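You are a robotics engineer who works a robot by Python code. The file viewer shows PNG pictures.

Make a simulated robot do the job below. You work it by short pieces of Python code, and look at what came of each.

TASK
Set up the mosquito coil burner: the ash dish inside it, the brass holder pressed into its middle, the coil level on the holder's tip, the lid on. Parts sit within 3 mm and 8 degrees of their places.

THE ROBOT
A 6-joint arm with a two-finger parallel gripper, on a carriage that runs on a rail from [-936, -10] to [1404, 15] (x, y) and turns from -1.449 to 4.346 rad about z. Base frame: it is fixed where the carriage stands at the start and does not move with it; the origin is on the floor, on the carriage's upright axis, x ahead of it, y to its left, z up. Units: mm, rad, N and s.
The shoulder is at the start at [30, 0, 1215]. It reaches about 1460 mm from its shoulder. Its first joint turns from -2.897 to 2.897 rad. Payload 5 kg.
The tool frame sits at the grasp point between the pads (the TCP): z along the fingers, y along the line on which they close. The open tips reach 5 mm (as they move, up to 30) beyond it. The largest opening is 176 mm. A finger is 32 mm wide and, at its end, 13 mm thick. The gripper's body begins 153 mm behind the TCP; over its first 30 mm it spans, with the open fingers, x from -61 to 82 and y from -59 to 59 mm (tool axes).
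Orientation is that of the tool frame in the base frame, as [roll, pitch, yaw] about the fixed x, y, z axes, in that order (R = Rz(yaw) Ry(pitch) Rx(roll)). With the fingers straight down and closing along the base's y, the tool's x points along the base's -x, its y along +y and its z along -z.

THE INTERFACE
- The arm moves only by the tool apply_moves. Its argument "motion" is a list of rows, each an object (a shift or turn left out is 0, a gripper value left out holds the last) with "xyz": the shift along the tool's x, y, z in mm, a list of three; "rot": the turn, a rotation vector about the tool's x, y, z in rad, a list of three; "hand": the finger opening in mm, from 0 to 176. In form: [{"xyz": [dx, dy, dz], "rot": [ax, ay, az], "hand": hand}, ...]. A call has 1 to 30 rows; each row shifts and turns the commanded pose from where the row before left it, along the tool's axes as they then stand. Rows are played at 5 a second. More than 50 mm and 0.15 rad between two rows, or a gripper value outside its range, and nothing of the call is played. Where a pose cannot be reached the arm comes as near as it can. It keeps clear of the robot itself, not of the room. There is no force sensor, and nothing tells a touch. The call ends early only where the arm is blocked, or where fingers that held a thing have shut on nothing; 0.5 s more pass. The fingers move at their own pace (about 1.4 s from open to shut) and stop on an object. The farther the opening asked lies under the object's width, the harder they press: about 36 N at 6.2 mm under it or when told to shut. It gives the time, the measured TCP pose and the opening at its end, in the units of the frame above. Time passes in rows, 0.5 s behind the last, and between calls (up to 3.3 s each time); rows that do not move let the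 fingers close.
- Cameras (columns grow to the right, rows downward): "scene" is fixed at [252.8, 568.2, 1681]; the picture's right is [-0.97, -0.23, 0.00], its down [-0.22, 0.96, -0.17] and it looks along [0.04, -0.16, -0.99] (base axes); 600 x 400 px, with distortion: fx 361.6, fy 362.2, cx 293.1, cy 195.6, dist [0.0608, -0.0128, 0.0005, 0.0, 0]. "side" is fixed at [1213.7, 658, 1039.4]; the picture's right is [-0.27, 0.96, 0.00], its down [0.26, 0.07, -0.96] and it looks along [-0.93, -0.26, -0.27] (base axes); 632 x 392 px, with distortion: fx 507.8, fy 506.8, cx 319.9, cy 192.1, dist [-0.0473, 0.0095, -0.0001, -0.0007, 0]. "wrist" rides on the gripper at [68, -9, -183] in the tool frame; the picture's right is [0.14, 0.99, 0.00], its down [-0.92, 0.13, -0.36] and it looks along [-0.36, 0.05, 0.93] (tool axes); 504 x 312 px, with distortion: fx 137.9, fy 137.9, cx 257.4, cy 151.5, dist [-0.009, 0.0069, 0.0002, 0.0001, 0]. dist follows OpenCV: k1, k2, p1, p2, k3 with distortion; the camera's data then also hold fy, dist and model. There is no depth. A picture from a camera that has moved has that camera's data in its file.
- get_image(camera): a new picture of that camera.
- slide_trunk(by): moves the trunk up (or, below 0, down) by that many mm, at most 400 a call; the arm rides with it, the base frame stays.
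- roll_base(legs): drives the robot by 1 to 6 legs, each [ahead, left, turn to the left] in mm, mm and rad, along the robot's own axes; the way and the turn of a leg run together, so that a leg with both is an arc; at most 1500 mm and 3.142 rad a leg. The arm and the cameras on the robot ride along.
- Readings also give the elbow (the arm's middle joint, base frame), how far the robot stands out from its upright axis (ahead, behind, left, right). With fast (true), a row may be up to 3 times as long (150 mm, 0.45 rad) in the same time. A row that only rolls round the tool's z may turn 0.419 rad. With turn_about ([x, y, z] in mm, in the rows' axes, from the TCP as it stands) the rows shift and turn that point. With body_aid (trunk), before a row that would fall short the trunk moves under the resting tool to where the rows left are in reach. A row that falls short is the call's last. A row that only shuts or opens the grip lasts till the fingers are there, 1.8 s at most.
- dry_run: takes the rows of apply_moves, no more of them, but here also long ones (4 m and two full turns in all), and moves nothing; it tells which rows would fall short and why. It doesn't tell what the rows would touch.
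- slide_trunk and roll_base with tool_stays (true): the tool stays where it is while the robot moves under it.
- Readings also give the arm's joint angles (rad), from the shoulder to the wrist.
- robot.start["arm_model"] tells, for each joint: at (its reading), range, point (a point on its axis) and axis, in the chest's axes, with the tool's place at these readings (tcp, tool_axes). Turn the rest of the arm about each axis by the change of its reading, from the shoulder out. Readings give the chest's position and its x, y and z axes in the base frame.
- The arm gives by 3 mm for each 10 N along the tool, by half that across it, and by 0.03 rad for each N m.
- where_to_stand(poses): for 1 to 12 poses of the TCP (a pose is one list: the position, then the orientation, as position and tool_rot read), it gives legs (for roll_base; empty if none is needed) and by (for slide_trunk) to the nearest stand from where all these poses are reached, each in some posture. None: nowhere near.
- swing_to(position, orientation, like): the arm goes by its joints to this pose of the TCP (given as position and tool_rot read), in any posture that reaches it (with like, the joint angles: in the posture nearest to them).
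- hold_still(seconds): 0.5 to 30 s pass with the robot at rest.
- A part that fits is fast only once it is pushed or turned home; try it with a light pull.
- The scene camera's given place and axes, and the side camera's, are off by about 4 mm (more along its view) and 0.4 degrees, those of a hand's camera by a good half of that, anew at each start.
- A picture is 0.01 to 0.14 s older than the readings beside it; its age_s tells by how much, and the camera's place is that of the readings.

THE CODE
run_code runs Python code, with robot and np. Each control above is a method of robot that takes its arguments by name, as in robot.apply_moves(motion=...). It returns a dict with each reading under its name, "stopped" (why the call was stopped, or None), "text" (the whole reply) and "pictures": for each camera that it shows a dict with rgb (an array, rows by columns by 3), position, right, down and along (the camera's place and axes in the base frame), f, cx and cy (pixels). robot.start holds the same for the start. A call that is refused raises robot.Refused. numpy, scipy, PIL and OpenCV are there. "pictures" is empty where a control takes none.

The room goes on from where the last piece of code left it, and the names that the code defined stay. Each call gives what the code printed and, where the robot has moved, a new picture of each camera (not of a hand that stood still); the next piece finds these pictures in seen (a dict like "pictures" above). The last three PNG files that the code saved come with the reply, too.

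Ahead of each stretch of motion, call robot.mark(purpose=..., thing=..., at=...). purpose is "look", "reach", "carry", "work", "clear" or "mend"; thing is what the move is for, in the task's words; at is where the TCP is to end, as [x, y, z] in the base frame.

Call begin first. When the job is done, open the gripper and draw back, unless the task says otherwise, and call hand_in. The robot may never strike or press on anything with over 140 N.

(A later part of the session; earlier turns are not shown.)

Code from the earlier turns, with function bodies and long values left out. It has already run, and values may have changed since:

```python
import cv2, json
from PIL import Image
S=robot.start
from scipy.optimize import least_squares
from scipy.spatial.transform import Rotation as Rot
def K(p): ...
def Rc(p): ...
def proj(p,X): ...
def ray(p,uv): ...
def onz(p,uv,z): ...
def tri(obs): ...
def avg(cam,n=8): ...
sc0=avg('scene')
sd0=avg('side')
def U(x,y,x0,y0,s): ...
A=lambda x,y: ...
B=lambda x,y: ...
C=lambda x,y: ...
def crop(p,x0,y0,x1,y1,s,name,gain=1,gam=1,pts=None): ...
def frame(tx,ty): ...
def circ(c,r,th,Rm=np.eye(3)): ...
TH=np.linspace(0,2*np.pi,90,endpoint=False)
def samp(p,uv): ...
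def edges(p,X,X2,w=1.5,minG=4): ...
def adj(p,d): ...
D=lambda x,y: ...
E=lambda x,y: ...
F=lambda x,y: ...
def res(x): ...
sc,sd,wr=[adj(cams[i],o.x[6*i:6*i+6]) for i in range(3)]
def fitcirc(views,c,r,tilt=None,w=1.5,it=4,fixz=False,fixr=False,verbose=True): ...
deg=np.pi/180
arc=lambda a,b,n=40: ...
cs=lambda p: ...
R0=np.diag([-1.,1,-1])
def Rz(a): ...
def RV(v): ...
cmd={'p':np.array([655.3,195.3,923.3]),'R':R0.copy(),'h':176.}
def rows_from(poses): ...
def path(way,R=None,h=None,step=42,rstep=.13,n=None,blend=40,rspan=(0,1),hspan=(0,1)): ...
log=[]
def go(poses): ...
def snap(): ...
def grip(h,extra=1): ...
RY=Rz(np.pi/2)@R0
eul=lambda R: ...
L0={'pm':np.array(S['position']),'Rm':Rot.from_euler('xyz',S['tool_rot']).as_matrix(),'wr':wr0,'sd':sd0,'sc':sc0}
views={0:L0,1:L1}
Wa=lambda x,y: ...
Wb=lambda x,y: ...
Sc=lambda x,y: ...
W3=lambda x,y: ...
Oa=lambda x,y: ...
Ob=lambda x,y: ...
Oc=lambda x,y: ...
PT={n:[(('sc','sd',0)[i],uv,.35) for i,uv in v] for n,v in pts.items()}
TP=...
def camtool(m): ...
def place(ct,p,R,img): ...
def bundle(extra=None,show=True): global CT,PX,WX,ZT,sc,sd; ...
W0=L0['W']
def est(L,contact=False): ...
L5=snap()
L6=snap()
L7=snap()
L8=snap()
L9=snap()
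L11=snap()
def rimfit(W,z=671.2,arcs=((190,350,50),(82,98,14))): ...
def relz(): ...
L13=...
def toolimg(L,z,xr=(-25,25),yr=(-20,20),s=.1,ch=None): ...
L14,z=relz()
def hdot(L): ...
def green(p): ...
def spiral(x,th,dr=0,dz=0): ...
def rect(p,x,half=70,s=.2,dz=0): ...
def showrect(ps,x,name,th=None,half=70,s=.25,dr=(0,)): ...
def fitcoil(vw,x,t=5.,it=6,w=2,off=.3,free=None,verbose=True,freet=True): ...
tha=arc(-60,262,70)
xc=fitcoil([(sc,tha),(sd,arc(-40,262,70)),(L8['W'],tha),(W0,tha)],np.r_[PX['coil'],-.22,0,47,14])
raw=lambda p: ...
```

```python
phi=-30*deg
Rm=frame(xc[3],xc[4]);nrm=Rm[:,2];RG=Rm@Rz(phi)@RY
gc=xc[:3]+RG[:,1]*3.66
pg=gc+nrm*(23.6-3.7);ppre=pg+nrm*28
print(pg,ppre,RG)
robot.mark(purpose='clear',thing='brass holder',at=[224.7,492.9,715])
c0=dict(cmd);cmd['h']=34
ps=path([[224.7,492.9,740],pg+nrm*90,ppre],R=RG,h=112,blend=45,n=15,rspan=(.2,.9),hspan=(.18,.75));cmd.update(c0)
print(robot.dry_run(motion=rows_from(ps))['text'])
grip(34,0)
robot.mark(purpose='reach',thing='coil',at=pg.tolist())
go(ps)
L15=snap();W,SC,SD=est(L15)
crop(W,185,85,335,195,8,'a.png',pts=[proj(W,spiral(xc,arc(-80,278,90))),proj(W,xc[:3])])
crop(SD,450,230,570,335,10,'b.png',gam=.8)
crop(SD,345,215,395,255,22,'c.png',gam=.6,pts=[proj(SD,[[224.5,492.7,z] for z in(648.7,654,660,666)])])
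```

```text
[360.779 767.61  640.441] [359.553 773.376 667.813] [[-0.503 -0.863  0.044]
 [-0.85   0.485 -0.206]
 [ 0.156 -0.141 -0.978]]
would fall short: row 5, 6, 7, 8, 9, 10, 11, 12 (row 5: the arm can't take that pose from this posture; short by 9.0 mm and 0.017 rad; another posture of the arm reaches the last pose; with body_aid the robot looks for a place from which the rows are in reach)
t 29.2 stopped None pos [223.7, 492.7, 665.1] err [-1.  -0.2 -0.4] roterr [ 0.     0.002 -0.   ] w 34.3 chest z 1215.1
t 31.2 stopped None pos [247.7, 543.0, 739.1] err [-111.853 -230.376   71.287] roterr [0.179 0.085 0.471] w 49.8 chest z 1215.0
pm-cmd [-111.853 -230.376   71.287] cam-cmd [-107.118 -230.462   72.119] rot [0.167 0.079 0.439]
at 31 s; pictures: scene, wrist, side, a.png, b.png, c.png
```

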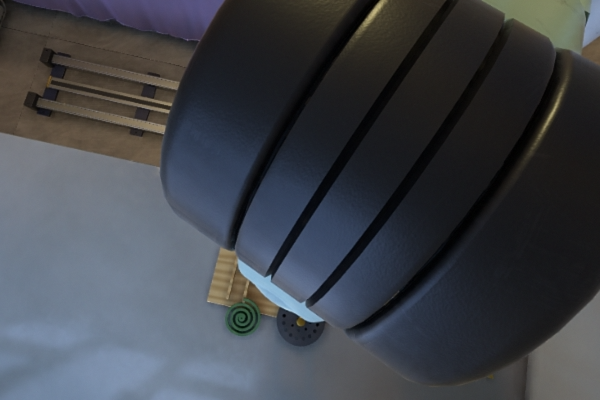

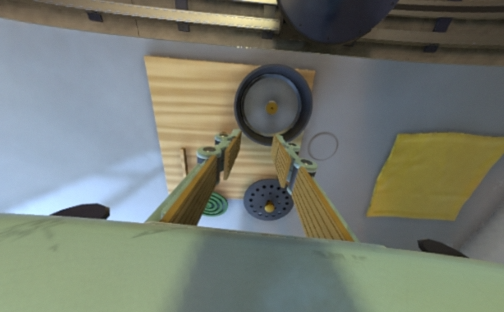

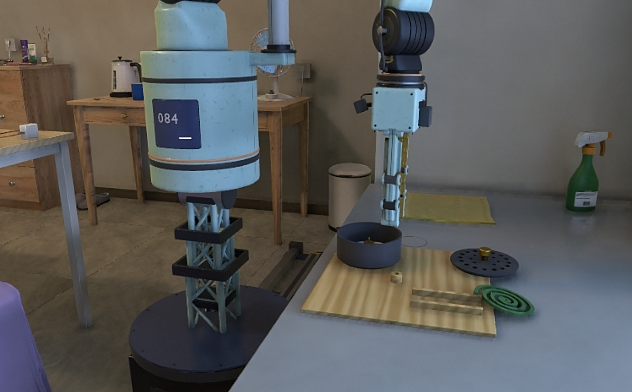

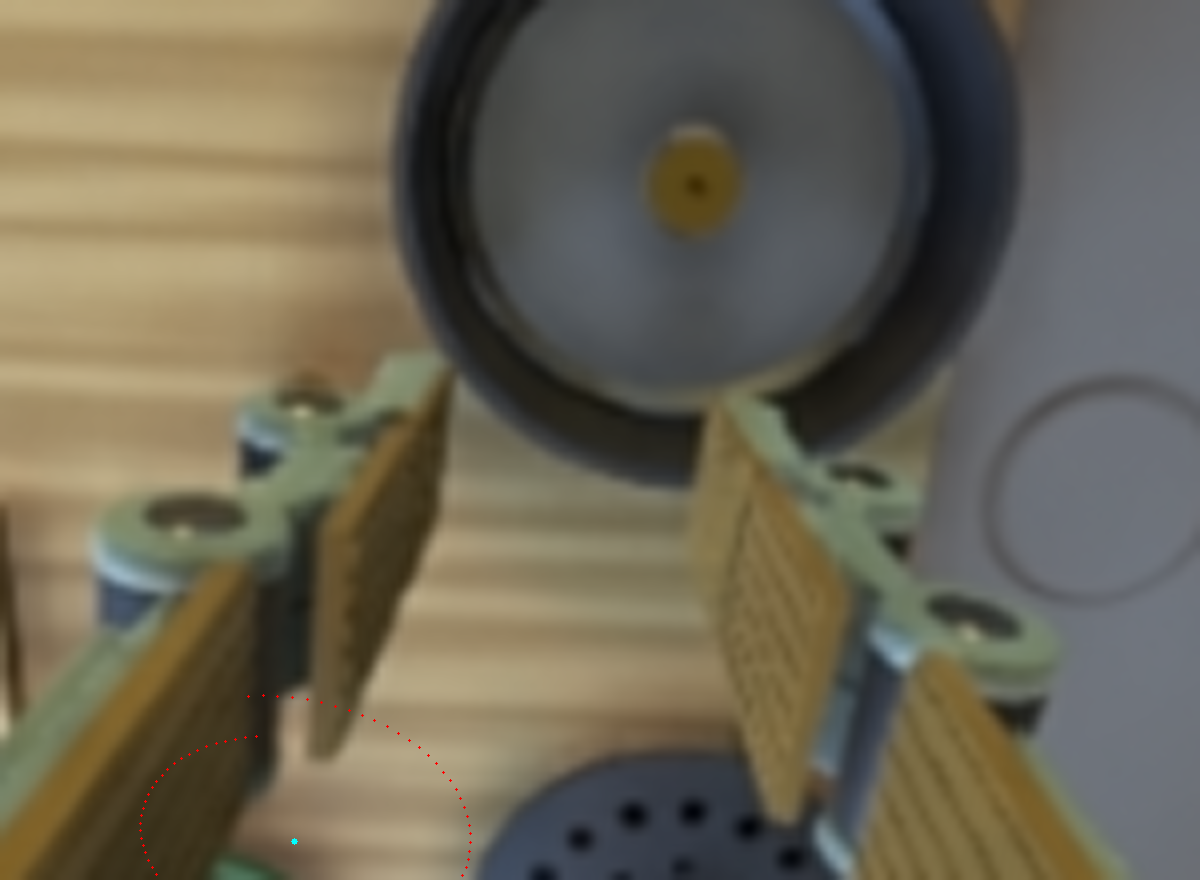

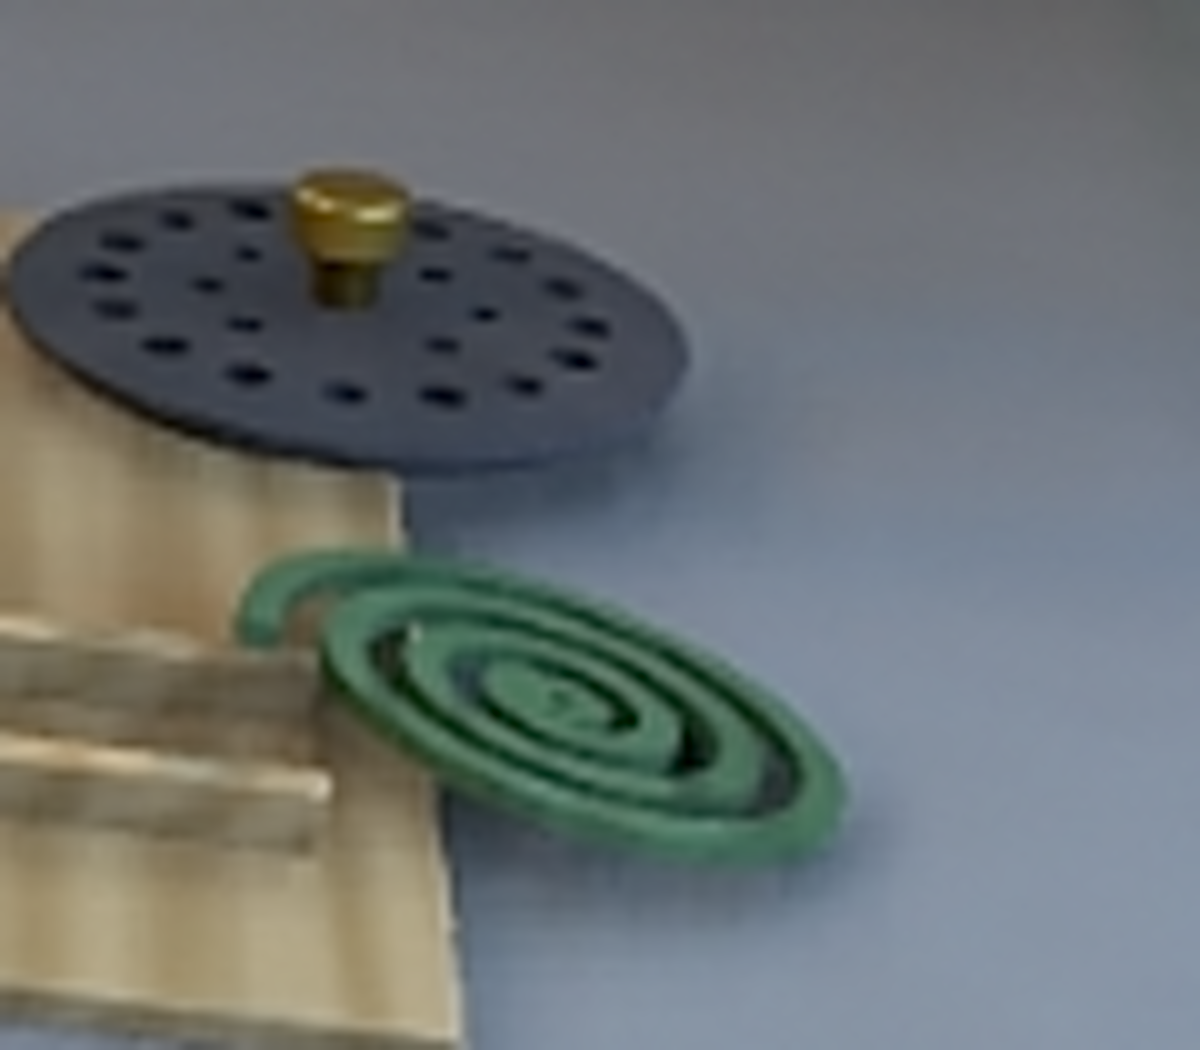

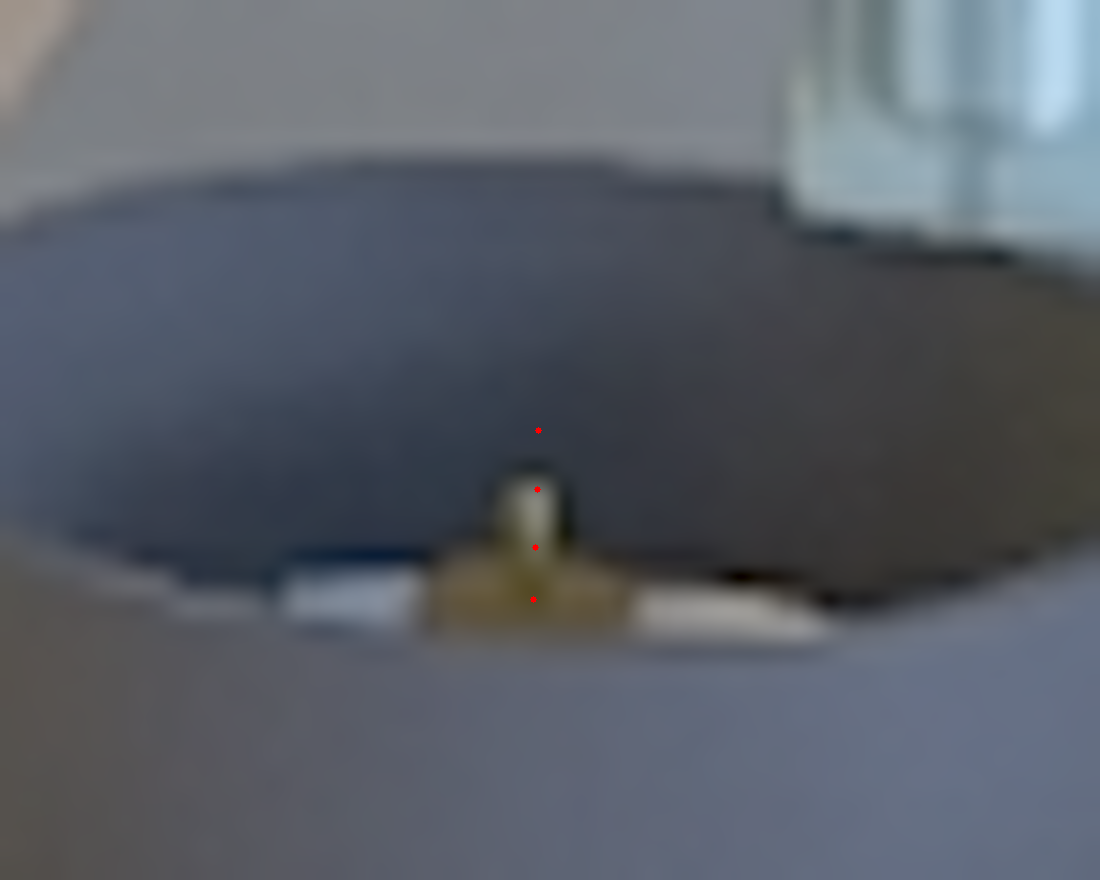

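```python
print(log[-1]['r']['text'])
for i,(P,Q,h) in enumerate(ps[:7]):print(i+1,P,Rot.from_matrix(Q).as_euler('xyz'),h)
for L in log:print(L['r']['position'],L['r']['joint angles'],L['r']['elbow'])
```

```text
time: 31.2
position: [247.7, 543.0, 739.1]
tool_rot: [-3.131, -0.011, -1.622]
width: 49.8
joint angles: [-1.197, 0.972, 0.0, 2.208, 0.38, -0.035, -0.703]
elbow: [233.0, 524.2, 1542.6]
out of reach, approached as far as the arm can: row 5 (row 5: the arm can't take that pose from this posture; short by 9.0 mm and 0.017 rad)
joints allow a turn about the tool's z of: [4.887, -2.443]
trunk travel left (down, up): [-182.0, 168.0]
robot x, y, heading: [0.5, 0.5, -0.003]
stands out: [1635.0, 1167.0, 635.0, 247.0]
chest position: [0.8, -0.3, 1215.0]
chest axes: [[1.0, 0.0, -0.0001], [0.0, 1.0, 0.0], [0.0001, 0.0, 1.0]]
1 [224.7   492.9   673.884] [ 3.142  0.    -1.571] 34
2 [224.7   492.9   691.766] [ 3.142  0.    -1.571] 34
3 [225.861 495.477 718.794] [ 3.142  0.    -1.571] 34
4 [237.107 520.432 737.641] [-3.14  -0.002 -1.577] 37.82929109607874
5 [251.719 552.861 737.633] [-3.128 -0.025 -1.639] 49.26854754440959
6 [266.345 585.318 736.352] [-3.114 -0.046 -1.702] 60.70780399274045
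7 [280.97  617.774 735.07 ] [-3.099 -0.067 -1.765] 72.1470604410713
[423.6, 487.2, 714.8] [-0.89, 1.018, 0.0, 2.112, -0.075, 0.016, -0.607] [394.4, 447.5, 1519.0]
[429.3, 489.5, 658.2] [-0.885, 1.112, 0.0, 2.054, -0.143, -0.012, -0.543] [409.6, 466.2, 1461.3]
[400.4, 491.2, 673.1] [-0.925, 1.086, 0.0, 2.11, 0.024, -0.054, -0.672] [388.4, 475.3, 1477.8]
[397.5, 492.2, 646.6] [-0.929, 1.127, 0.0, 2.089, 0.016, -0.073, -0.661] [392.8, 485.9, 1452.1]
[397.5, 492.0, 646.8] [-0.929, 1.127, 0.0, 2.089, 0.019, -0.073, -0.665] [392.8, 485.9, 1452.1]
[224.9, 492.8, 715.9] [-1.197, 1.018, 0.0, 2.318, 0.002, -0.192, -0.377] [242.3, 535.3, 1520.7]
[224.3, 492.8, 676.0] [-1.194, 1.087, 0.0, 2.29, 0.005, -0.236, -0.382] [248.5, 554.5, 1479.3]
[223.3, 491.7, 663.2] [-1.196, 1.11, 0.0, 2.281, 0.005, -0.25, -0.38] [248.7, 562.6, 1464.0]
[223.5, 492.3, 652.9] [-1.197, 1.129, 0.0, 2.271, 0.003, -0.258, -0.379] [251.1, 565.8, 1450.2]
[223.5, 492.4, 653.0] [-1.197, 1.129, 0.0, 2.271, 0.005, -0.258, -0.379] [250.5, 566.6, 1451.9]
[324.4, 562.7, 692.3] [-1.089, 1.056, 0.0, 2.079, -0.031, 0.009, -0.452] [303.1, 522.0, 1496.8]
[323.9, 564.8, 659.9] [-1.091, 1.11, 0.0, 2.054, -0.021, -0.019, -0.459] [307.1, 532.2, 1464.5]
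[323.7, 564.8, 659.9] [-1.091, 1.11, 0.0, 2.054, -0.019, -0.021, -0.461] [307.1, 532.2, 1464.5]
[222.6, 492.0, 716.0] [-1.197, 1.018, 0.0, 2.32, -0.005, -0.194, -0.37] [241.2, 539.3, 1516.3]
[223.3, 492.3, 686.0] [-1.197, 1.07, 0.0, 2.299, -0.002, -0.225, -0.374] [245.7, 553.1, 1487.1]
[223.3, 492.6, 675.3] [-1.194, 1.089, 0.0, 2.29, -0.009, -0.234, -0.368] [248.8, 554.7, 1477.2]
[223.4, 492.0, 663.7] [-1.196, 1.11, 0.0, 2.278, -0.002, -0.244, -0.374] [250.6, 559.9, 1463.4]
[223.9, 491.9, 663.8] [-1.194, 1.11, 0.0, 2.279, -0.01, -0.244, -0.368] [252.3, 560.4, 1463.7]
[223.7, 492.7, 665.1] [-1.196, 1.107, 0.0, 2.283, -0.003, -0.246, -0.374] [248.3, 557.4, 1465.4]
[247.7, 543.0, 739.1] [-1.197, 0.972, 0.0, 2.208, 0.38, -0.035, -0.703] [233.0, 524.2, 1542.6]
at 31 s; pictures: none, as the robot has not moved
```

```python
AM=S['arm_model'];q_at=np.array(AM['at']);AP=np.array(AM['point']);AX=np.array(AM['axis']);CH=np.array([0,0,1215.])
def fk(q):
    p=np.array(AM['tcp'],float);R=np.array(AM['tool_axes']).T
    for j in range(6,-1,-1):
        if j==2:continue
        M=RV(AX[j]/np.linalg.norm(AX[j])*(q[j]-q_at[j]));p=AP[j]+M@(p-AP[j]);R=M@R
    u,_,vt=np.linalg.svd(R)
    return p+CH,u@vt
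J=[0,1,3,4,5,6]
def ik(p,R,q0):
    def f(y):
        q=np.zeros(7);q[J]=y;P,Q=fk(q);return np.r_[P-p,300*Rot.from_matrix(Q@R.T).as_rotvec(),1e-3*(y-np.array(q0)[J])]
    o=least_squares(f,np.array(q0,float)[J]);q=np.zeros(7);q[J]=o.x;return q
for L in log[-8:]:
    P,Q=fk(L['r']['joint angles']);print(P-L['pm'],P-L['p'],Rot.from_matrix(Q@L['Rm'].T).as_rotvec())
qn=np.array(log[-1]['r']['joint angles'])
print('pre',ik(ppre,RG,[-1.15,1.1,0,1.6,0,.7,-1]))
print('place',ik(np.array([224,493,683.]),RV([.21,0,0])@R0,[-1.15,1.1,0,2.3,0,-.4,1]))
print(robot.dry_run(motion=[{'xyz':[0,0,0]}])['text'])
est(L15,True);print(L15['T'][0],Rot.from_matrix(L15['T'][1]).as_euler('xyz'))
```

```text
[-0.341 -0.723 -0.693] [-0.141 -0.123 -0.293] [-0.    -0.002  0.001]
[-0.115 -0.366 -1.397] [-1.715 -0.966 -0.397] [-0.001 -0.001  0.002]
[-0.505 -0.349 -0.067] [-1.705 -0.949 -0.067] [-0.001 -0.     0.003]
[ 0.481 -0.98  -0.005] [-0.919 -1.28   0.295] [-0.001  0.001  0.001]
[ 0.436  1.187 -0.369] [-0.864  0.287  6.331] [-0.001 -0.001  0.002]
[ 0.028  0.389 -0.396] [-0.772 -0.611 -2.096] [-0.    -0.     0.001]
[-0.557 -1.048  0.178] [-1.557 -1.248 -0.222] [-0.002 -0.     0.002]
[0.585 1.722 0.083] [-111.269 -228.654   71.369] [0.001 0.    0.001]
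pre [-1.213  1.243  0.     1.387 -0.177  0.699  0.312]
place [-1.141  1.114  0.     2.417 -0.157 -0.587  1.281]
every row is in reach
pm-cmd [-111.853 -230.376   71.287] cam-cmd [-110.233 -228.316   72.913] rot [0.179 0.085 0.471]
[248.51  544.03  739.913] [-3.131 -0.012 -1.622]
at 31 s; pictures: scene, wrist, side
```

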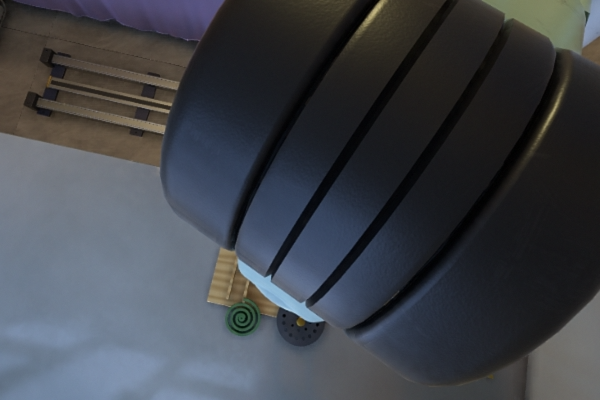

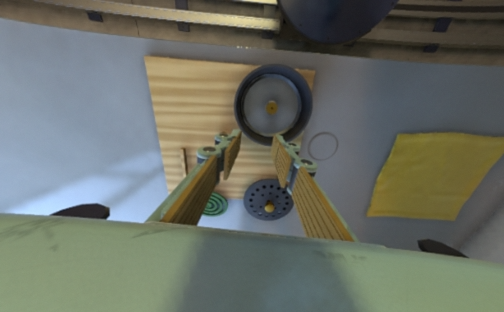

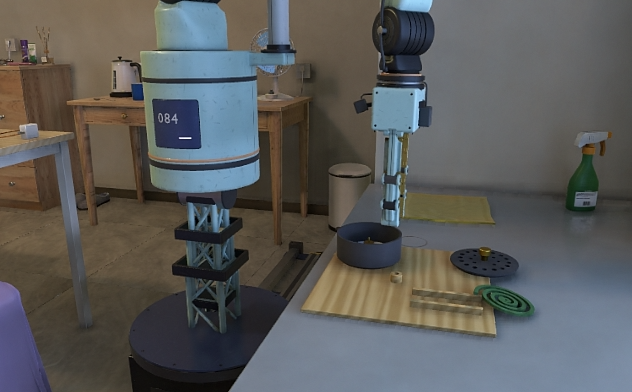

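```python
cmd['p']=L15['T'][0].copy();cmd['R']=L15['T'][1].copy();cmd['h']=49.3
L15['p']=cmd['p'].copy();L15['R']=cmd['R'].copy()
def ease(n):
    tt=np.linspace(0,1,1001);v=np.minimum(1,np.minimum(tt,1-tt)/.25+.1);u=np.cumsum(v);u=(u-u[0])/(u[-1]-u[0])
    return np.interp(np.arange(1,n+1)/n,tt,u)
from math import comb
def jpath(qs,n,h=None,hspan=(0,1)):
    qs=np.array(qs);m=len(qs)-1
    bz=lambda t:sum(comb(m,i)*t**i*(1-t)**(m-i)*qs[i] for i in range(m+1))
    tt=np.linspace(0,1,101);PP=[fk(bz(t)) for t in tt]
    ds=[np.hypot(np.linalg.norm(a[0]-b[0]),300*Rot.from_matrix(a[1]@b[1].T).magnitude()) for a,b in zip(PP,PP[1:])]
    s=np.r_[0,np.cumsum(ds)];out=[];last=cmd['h']
    for f in ease(n):
        P,Q=fk(bz(np.interp(f*s[-1],s,tt)));hh=None
        if h is not None:
            hh=cmd['h']+(h-cmd['h'])*np.clip((f-hspan[0])/(hspan[1]-hspan[0]),0,1)
            if abs(hh-h)<3.5:hh=h
            if abs(hh-last)<3.5 and hh!=h:hh=last
            last=hh
        out.append((P,Q,hh))
    return out
def ok(ps):
    rows=rows_from(ps);mx=max(np.linalg.norm(r['xyz']) for r in rows);mr=max(np.linalg.norm(r['rot']) for r in rows)
    t=robot.dry_run(motion=rows)['text'];print(t,round(mx,1),round(mr,3));return t.startswith('every row') and mx<50 and mr<.15
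q0=ik(cmd['p'],cmd['R'],qn);qe=ik(ppre,RG,[-1.15,1.1,0,1.6,0,.7,0]);qm=ik(pg+nrm*100,RG,qe)
ps=jpath([q0,qm,qe],10,h=112,hspan=(0,.8))
for P,Q,h in ps:print(P,h)
if ok(ps):
    robot.mark(purpose='reach',thing='coil',at=pg.tolist())
    go(ps)
    L16=snap();W,SC,SD=est(L16,True)
    crop(W,185,85,335,195,8,'a.png',pts=[proj(W,spiral(xc,arc(-80,278,90))),proj(W,xc[:3])])
    crop(SD,450,230,570,335,10,'b.png',gam=.8)
    crop(W,240,120,275,155,28,'c.png')
```

```text
[248.391 555.454 736.972] 49.3
[249.028 582.113 730.623] 59.166896551724136
[252.768 619.734 722.853] 68.87655172413793
[261.141 656.963 716.481] 78.70413793103447
[275.042 691.636 711.619] 88.53172413793101
[294.098 722.022 707.856] 98.35931034482756
[316.869 747.392 703.888] 108.18689655172412
[341.421 767.173 696.115] 112
[357.184 774.866 679.984] 112
[359.553 773.376 667.813] 112
every row is in reach 38.7 0.092
t 33.8 stopped None pos [358.4, 772.5, 667.7] err [-1.153 -0.876 -0.113] roterr [ 0.003  0.    -0.005] w 112.0 chest z 1215.1
pm-cmd [-1.153 -0.876 -0.113] cam-cmd [ 1.024 -0.309 -0.204] rot [ 0.002  0.001 -0.004]
at 34 s; pictures: scene, wrist, side, a.png, b.png, c.png
```

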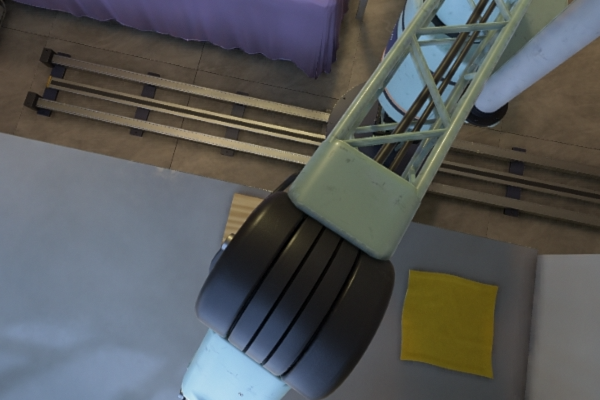

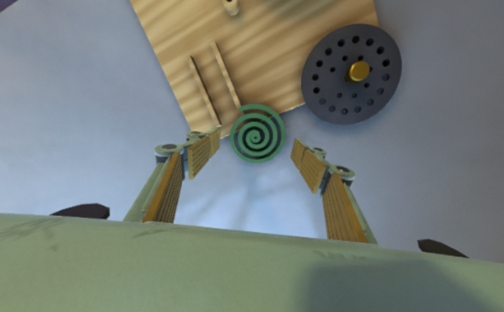

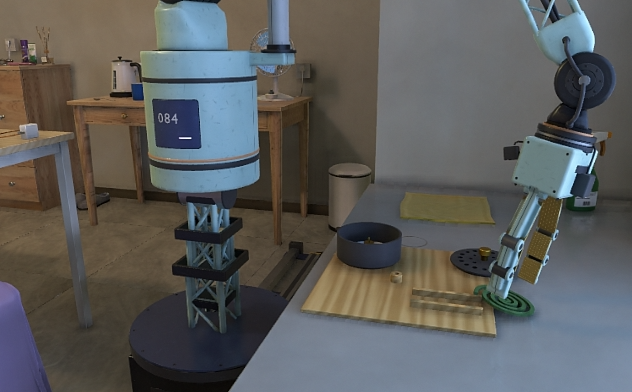

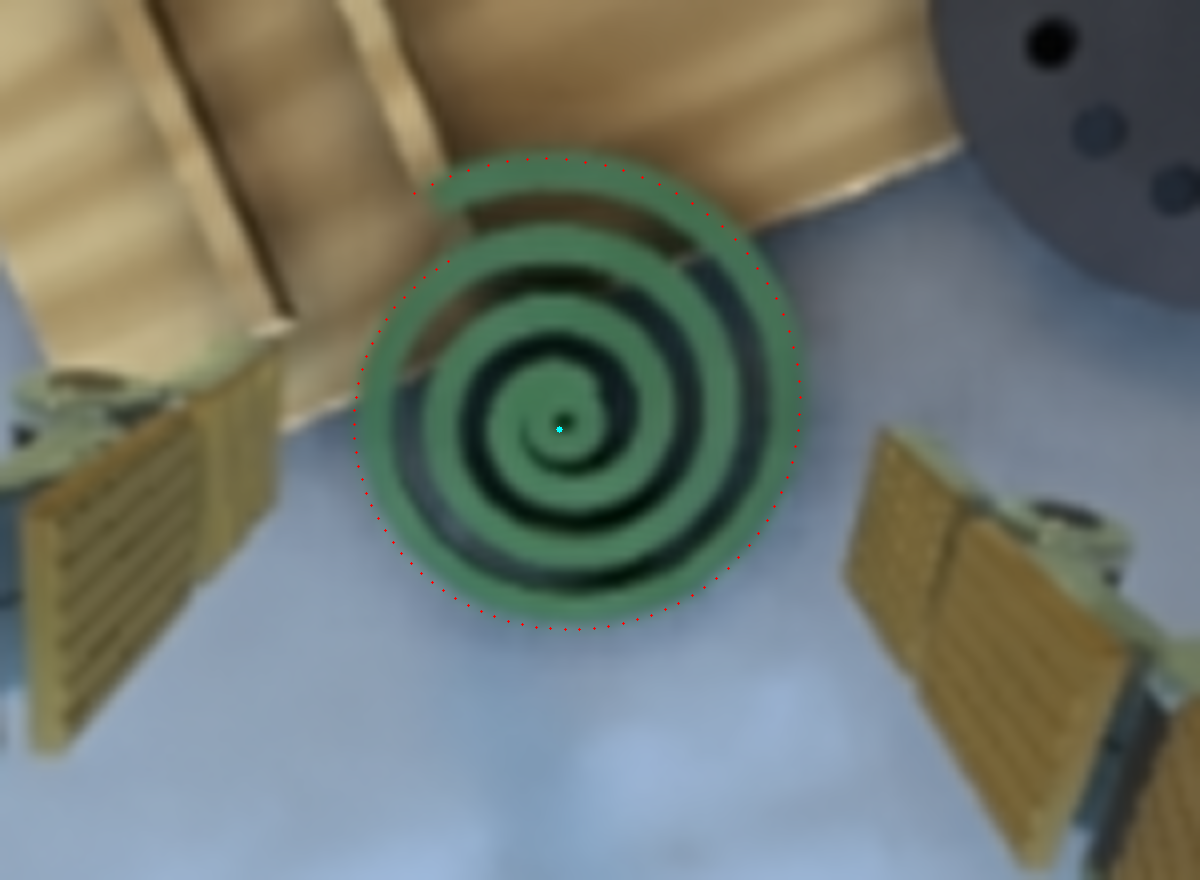

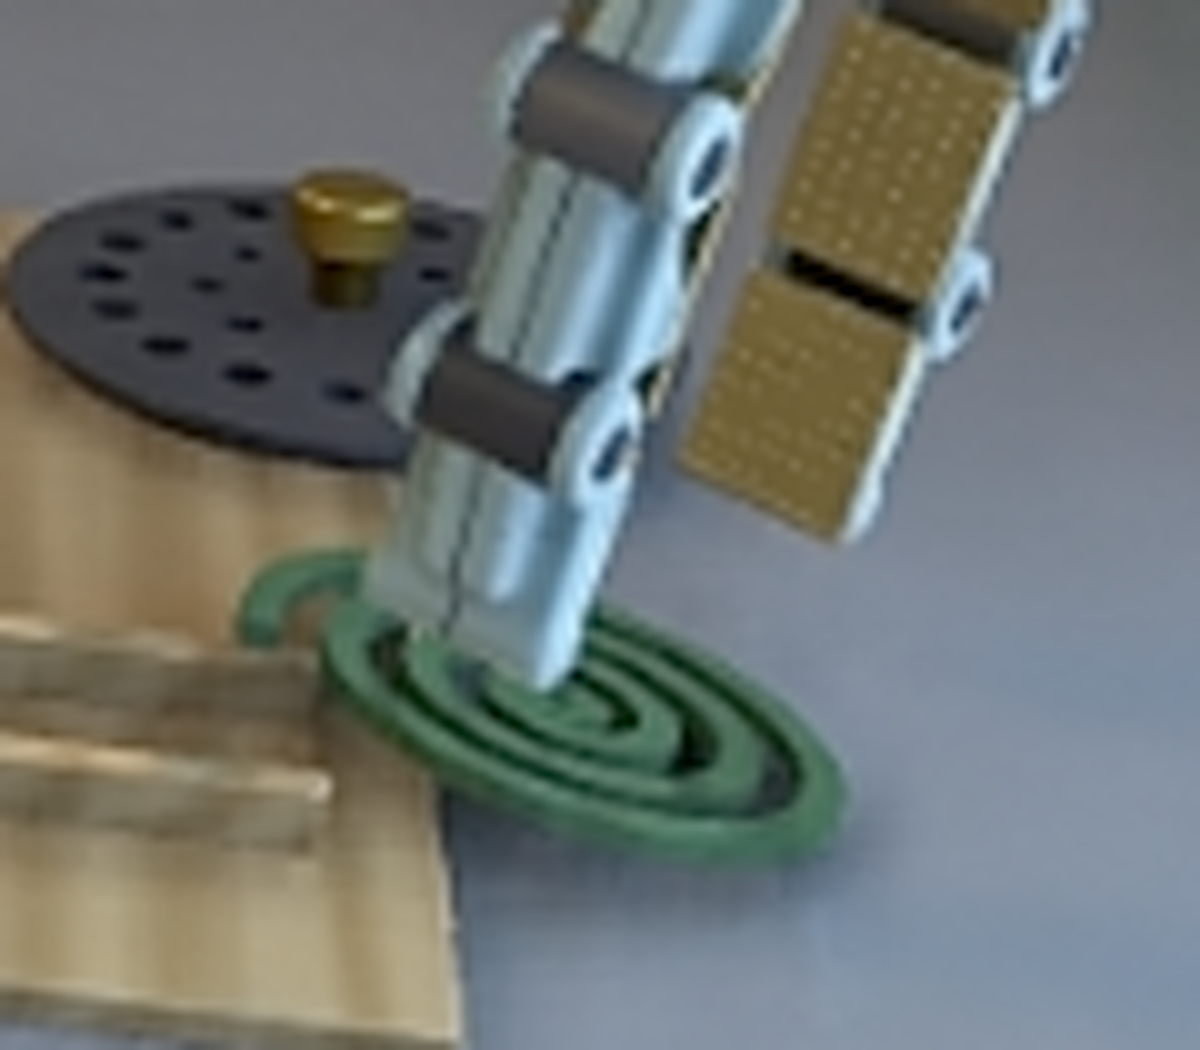

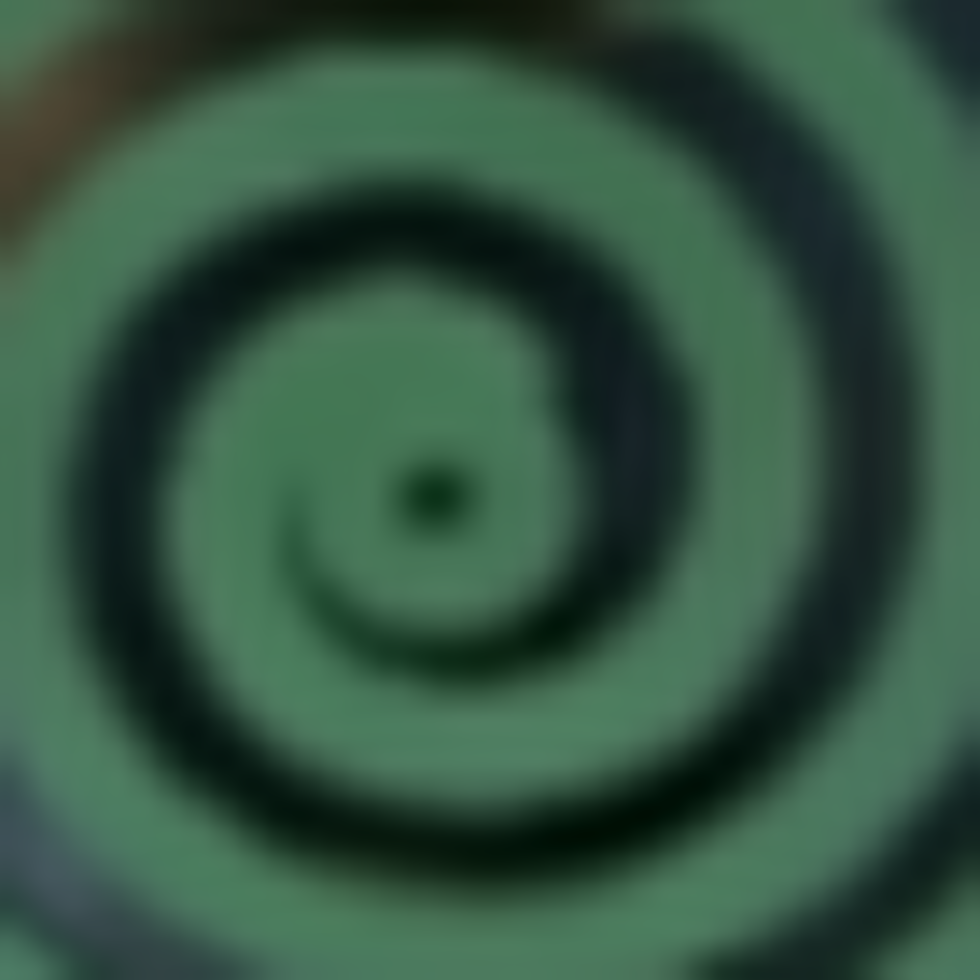

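```python
def near(p,x0,y0,x1,y1,s,gam=.7,gain=1):
    im=p['rgbf'][y0:y1,x0:x1];return cv2.resize((np.clip(im*gain/255,0,1)**gam*255).astype(np.uint8),None,fx=s,fy=s,interpolation=cv2.INTER_NEAREST)
ims=[near(L15['sd'],360,231,378,247,30),near(L16['sd'],360,231,378,247,30),near(sd0,388,257,406,273,30),near(L8['sd'],388,257,406,273,30)]
Image.fromarray(np.vstack([np.hstack(ims[:2]),np.hstack(ims[2:])])).save('a.png')
ims=[]
for L in(L5,L6,L7,L0):
    u,v=proj(L['W'],[323.7,564,646])[0].round().astype(int);v=max(v,9)
    crop(L['W'],u-9,v-9,u+9,v+9,30,'t.png',pts=[proj(L['W'],[[323.7,564,z] for z in(642.2,654.2)])]);ims.append(np.array(Image.open('t.png')))
import os;os.remove('t.png')
Image.fromarray(np.vstack([np.hstack(ims[:2]),np.hstack(ims[2:])])).save('b.png')
print(L15['sd']['rgbf'][233:245,363:375,0].round().astype(int))
print((L15['sd']['rgbf'][233:245,363:375,0]-L15['sd']['rgbf'][233:245,363:375,2]).round().astype(int))
print(L16['wr']['rgbf'][133:143,250:265,1].round().astype(int))
```

```text
[[22 21 20 20 20 19 19 19 19 19 19 20]
 [19 19 20 19 18 17 17 17 18 19 19 19]
 [17 17 17 17 16 18 18 18 17 17 18 19]
 [17 16 16 16 15 16 16 15 17 18 19 19]
 [16 17 15 16 16 49 74 15 16 18 18 18]
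 [16 16 16 15 23 49 83 13 15 17 17 17]
 [13 14 15 16 20 39 64 14 15 17 17 16]
 [ 8 10 30 39 41 43 52 36 32 21 17 14]
 [72 43 50 55 54 44 43 54 54 51 37 37]
 [67 44 48 49 50 45 43 51 50 49 49 89]
 [53 39 48 48 47 47 46 46 46 46 53 75]
 [45 49 51 51 50 51 49 48 47 48 47 47]]
[[-16 -15 -15 -15 -14 -13 -12 -11 -10  -9  -8  -7]
 [-15 -15 -15 -15 -14 -13 -12 -11 -10  -9  -7  -7]
 [-15 -15 -15 -14 -13 -11 -10  -9  -9  -9  -7  -7]
 [-14 -14 -14 -13 -10  -4  -4  -7  -9  -8  -7  -7]
 [-14 -14 -13 -11  -3   5   6  -2  -7  -8  -7  -7]
 [-13 -13 -12  -8   2  13  14   3  -6  -7  -7  -6]
 [-13 -10  -5  -1   8  18  19   9   0  -3  -4  -5]
 [-13  -3   6  13  19  24  24  18  12   7   3   0]
 [-11   7  20  26  29  30  29  27  24  20  13   7]
 [ -9  10  22  27  29  28  27  27  27  24  18  10]
 [ -9   4  12  16  17  17  15  16  16  14   9   4]
 [-12  -6  -2  -2  -2  -1  -1  -2  -3  -4  -7 -10]]
[[119 120 119 119 120 120 121 121 116  85  42  30  33  42  73]
 [119 119 119 119 121 121 121 120 116  88  44  30  34  37  61]
 [119 119 118 119 120 118 119 120 119 105  59  33  36  37  58]
 [116 118 119 118 106  93 101 114 118 111  75  41  36  38  59]
 [108 116 119 114  79  53  73 107 115 110  81  44  35  38  61]
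 [ 99 114 119 115  87  68  85 111 116 111  81  43  34  42  72]
 [ 91 109 119 119 112 107 111 116 117 107  67  34  31  49  90]
 [ 92  94 112 119 119 120 120 117 111  89  47  28  34  64 107]
 [103  76  87 106 113 116 115 107  85  52  28  33  56  90 116]
 [117  90  68  72  78  81  78  65  45  25  32  59  90 111 120]]
at 34 s; pictures: a.png, b.png
```

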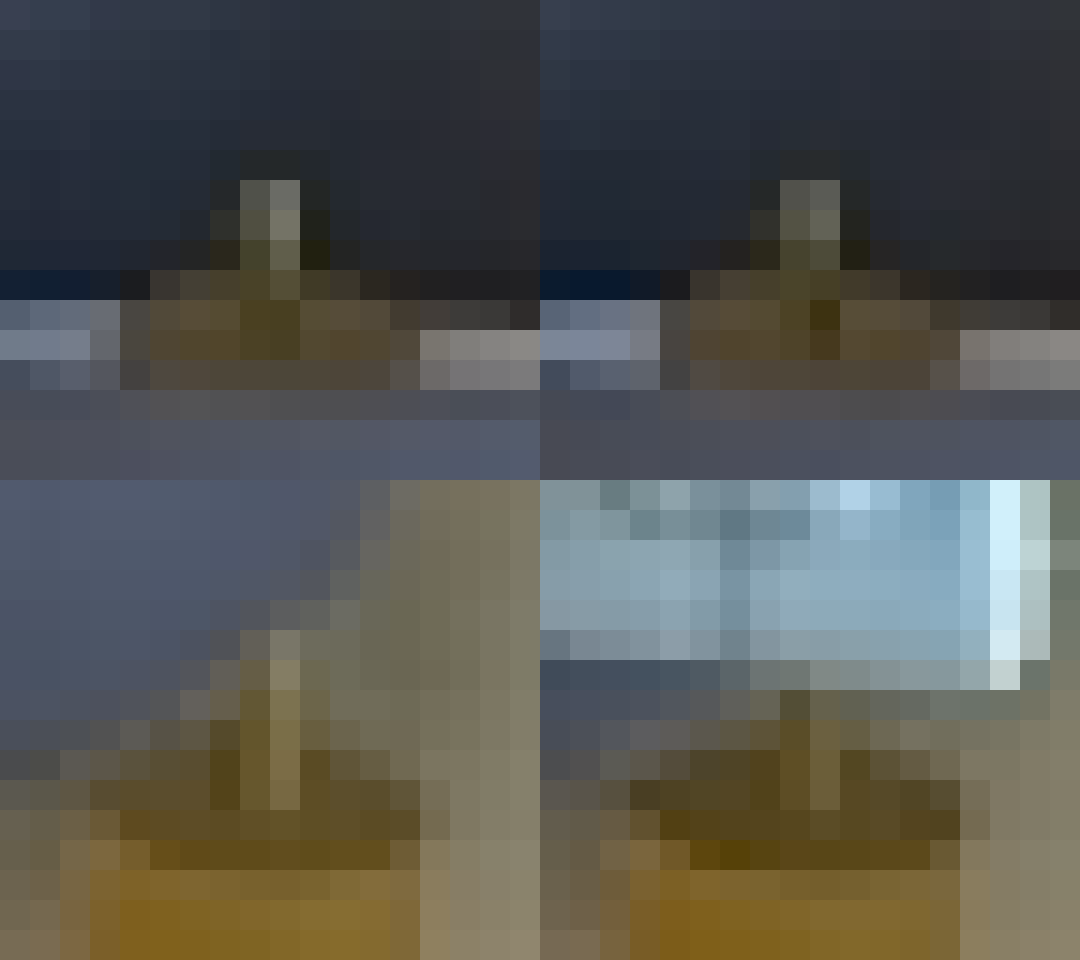

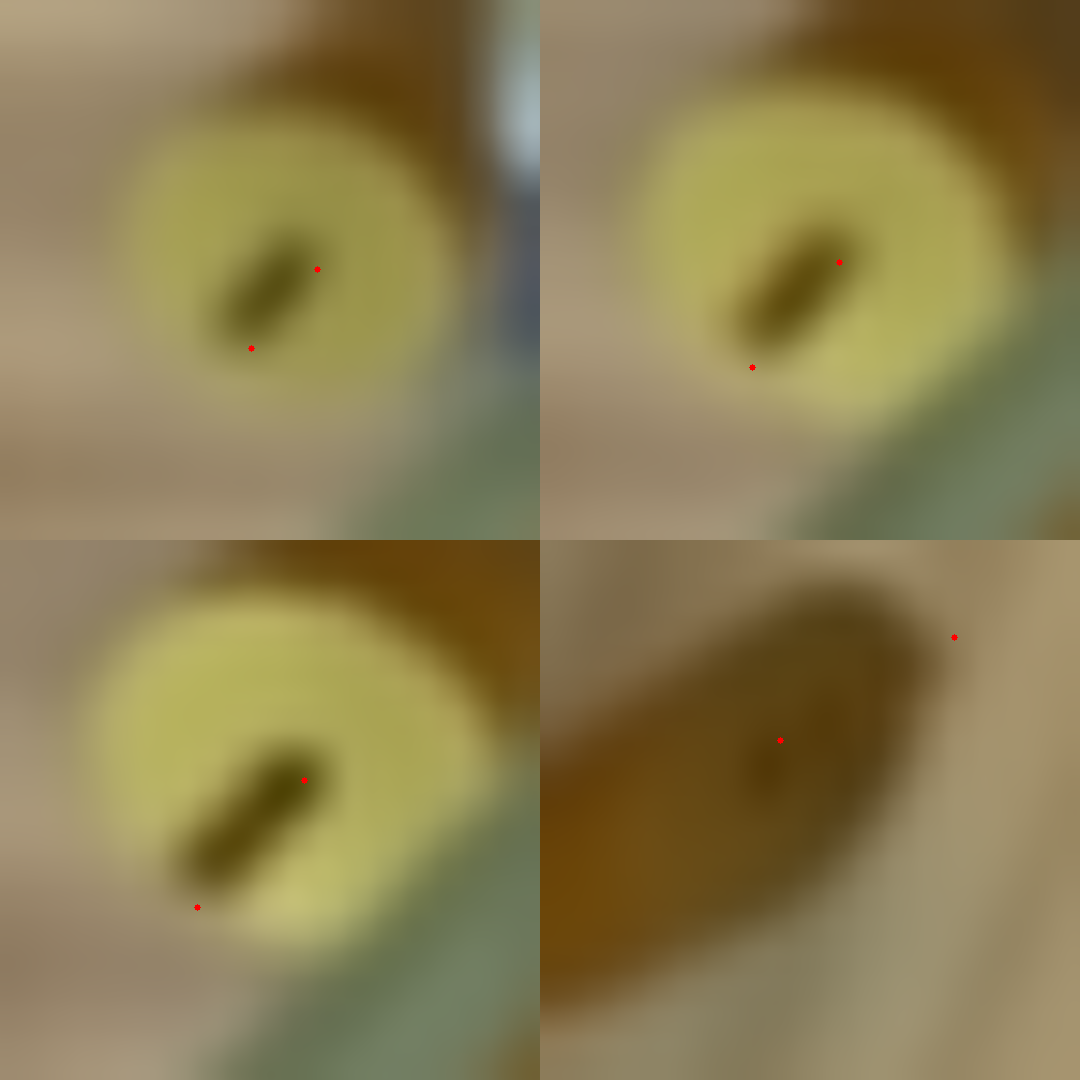

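```python
def dot(p,uv,r=2.6,ch=1):
    uv=np.array(uv,float);im=p['rgbf'][...,ch]
    for k in range(5):
        Y,X=np.mgrid[int(uv[1])-6:int(uv[1])+8,int(uv[0])-6:int(uv[0])+8];d=np.hypot(X-uv[0],Y-uv[1])
        bg=np.median(im[Y,X][(d>r)&(d<r+1)]);w=np.clip(bg-im[Y,X],0,None)*np.clip(r+.5-d,0,1)
        uv=np.array([(w*X).sum(),(w*Y).sum()])/w.sum()
    return uv
W,SD=L16['W'],L16['SD']
he=dot(W,[255,137.3]);print(he)
Ga=lambda x,y:U(x,y,185,85,8);Gb=lambda x,y:U(x,y,450,230,10)
xk=fitcirc([(W,arc(100,300))],PX['knob'],11.5,fixz=True);xk15=fitcirc([(L15['W'],arc(10,190))],PX['knob'],11.5,fixz=True,fixr=True)
views.update({16:L16,7:L7,8:L8,9:L9,15:L15});L16['contact']=1.5;L15['contact']=3
PT['coil']=[('sc',dot(sc0,E(291,366),1.6),.2),('sd',D(762,653),.35),(0,C(848,246),.35),(16,he,.1)]
PT['post']=PT['post'][:2]
for k in(7,8,9):
    x=fitcirc([(views[k]['W'],TH)],[224.4,492.7,636.5],8.3,fixz=True);PT['post'].append((k,proj(views[k]['W'],x[:3])[0],.15))
PT['knob']=PT['knob'][:2]+[(16,proj(W,xk[:3])[0],.3)]
PT['r3']=PT['r3'][:3]
TP=TP[:11]+[(16,'w',1,-1,112,Ga(283,348),.5),(16,'w',-1,-1,112,Ga(279,505),.4),(16,'w',1,1,112,Ga(881,428),.3),(16,'w',-1,1,112,Ga(843,575),.3),
(16,'sd',1,1,112,Gb(678,466),.3),(16,'sd',-1,1,112,Gb(838,549),.3)]
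bundle()
W,SC,SD=L16['W'],dict(sc,rgbf=L16['sc']['rgbf']),dict(sd,rgbf=L16['sd']['rgbf'])
p,R=L16['T']
xc=fitcoil([(sc,tha),(sd,arc(-40,262,70)),(L8['W'],tha),(L0['W'],tha),(W,tha),(W,tha+.04)],np.r_[PX['coil'],xc[3:7]],off=.2)
def fbox(w,e,T=13,h=(0,10,20,30)):
    return np.array([[sx*16,sy*(w/2+t),e-k] for sx in(1,-1) for sy in(1,-1) for t in(0,T) for k in h])
crop(SD,475,255,550,310,16,'a.png',gam=.8,pts=[proj(SD,p+fbox(112,ZT[112])@R.T)[i:i+8] for i in(0,8,16,24)])
crop(W,185,95,330,180,9,'b.png',pts=[proj(W,spiral(xc,arc(-80,272,90)))]+[proj(W,p+fbox(112,ZT[112])@R.T)[i:i+8] for i in(0,8,16,24)])
p0,R0_=L0['T']
crop(sd,135,95,185,155,18,'c.png',pts=[proj(sd,p0+fbox(176,ZT[176])@R0_.T)[i:i+8] for i in(0,8,16,24)])
```

```text
[255.126 137.322]
[200.905 728.591 648.708  11.652   0.      0.   ] rms 0.15 [40]
[202.054 732.668 648.708  11.5     0.      0.   ] rms 0.08 [40]
[224.379 492.649 636.5     8.384   0.      0.   ] rms 0.09 [90]
[224.018 493.273 636.5     8.455   0.      0.   ] rms 0.1 [90]
[223.972 493.327 636.5     8.526   0.      0.   ] rms 0.09 [90]
  big r1 sd [-0.32   0.721]
  big r1 0 [ 0.893 -0.512]
  big 1 w 1 -1 [0.628 0.139]
cost 46.01241704718747 270
[[ 1.001 -0.722  1.198 -1.301 -5.206 -2.817]
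 [ 0.057  2.662  3.631  0.959 -1.108 -1.235]
 [-3.066  1.804  1.571 -2.508 -0.253 -1.551]
 [-0.613 -0.417 -0.022  0.838  0.895  0.371]] [-0.009 -0.071  0.234]
0 true-cmd [0.205 0.255 0.56 ] [ 0.    -0.001  0.   ]
1 true-cmd [-0.693 -0.489  0.069] [-0.002  0.003  0.001]
16 true-cmd [ 0.094 -0.46  -0.211] [ 0.002  0.001 -0.004]
7 true-cmd [-0.203  0.37   0.546] [-0.001  0.001 -0.   ]
8 true-cmd [-0.01  -0.752  0.219] [-0.001  0.001  0.001]
9 true-cmd [0.573 0.201 0.442] [-0.001  0.002 -0.001]
15 true-cmd [-0.189  0.009  0.14 ] [ 0.     0.001 -0.   ]
boss [429.114 489.351 631.557]
knob [201.261 728.307 648.766]
coil [363.379 760.913 621.369]
hold [323.019 563.529 642.278]
c1 [470.752 739.76  614.526]
c2 [474.604 420.937 614.556]
r1 [416.639 600.829 626.401]
r2 [370.478 600.174 626.374]
r3 [414.404 720.013 626.43 ]
post [224.173 492.787 636.627]
c3 [145.629 417.163 614.556]
tips {54.8: np.float64(27.132623896924017), 112: np.float64(20.83492209797121), 176: np.float64(1.2739806697187384)} 15.471895686194546
[363.407 761.13  622.039  -0.208  -0.045  45.084  14.31    4.411] rms 0.14 [ 0.     0.102 -0.07  -0.032 -0.027  0.424  0.263  0.06  -0.007 -0.111 -0.005 -0.113] [70, 70, 70, 70, 70, 70]
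at 34 s; pictures: a.png, b.png, c.png
```

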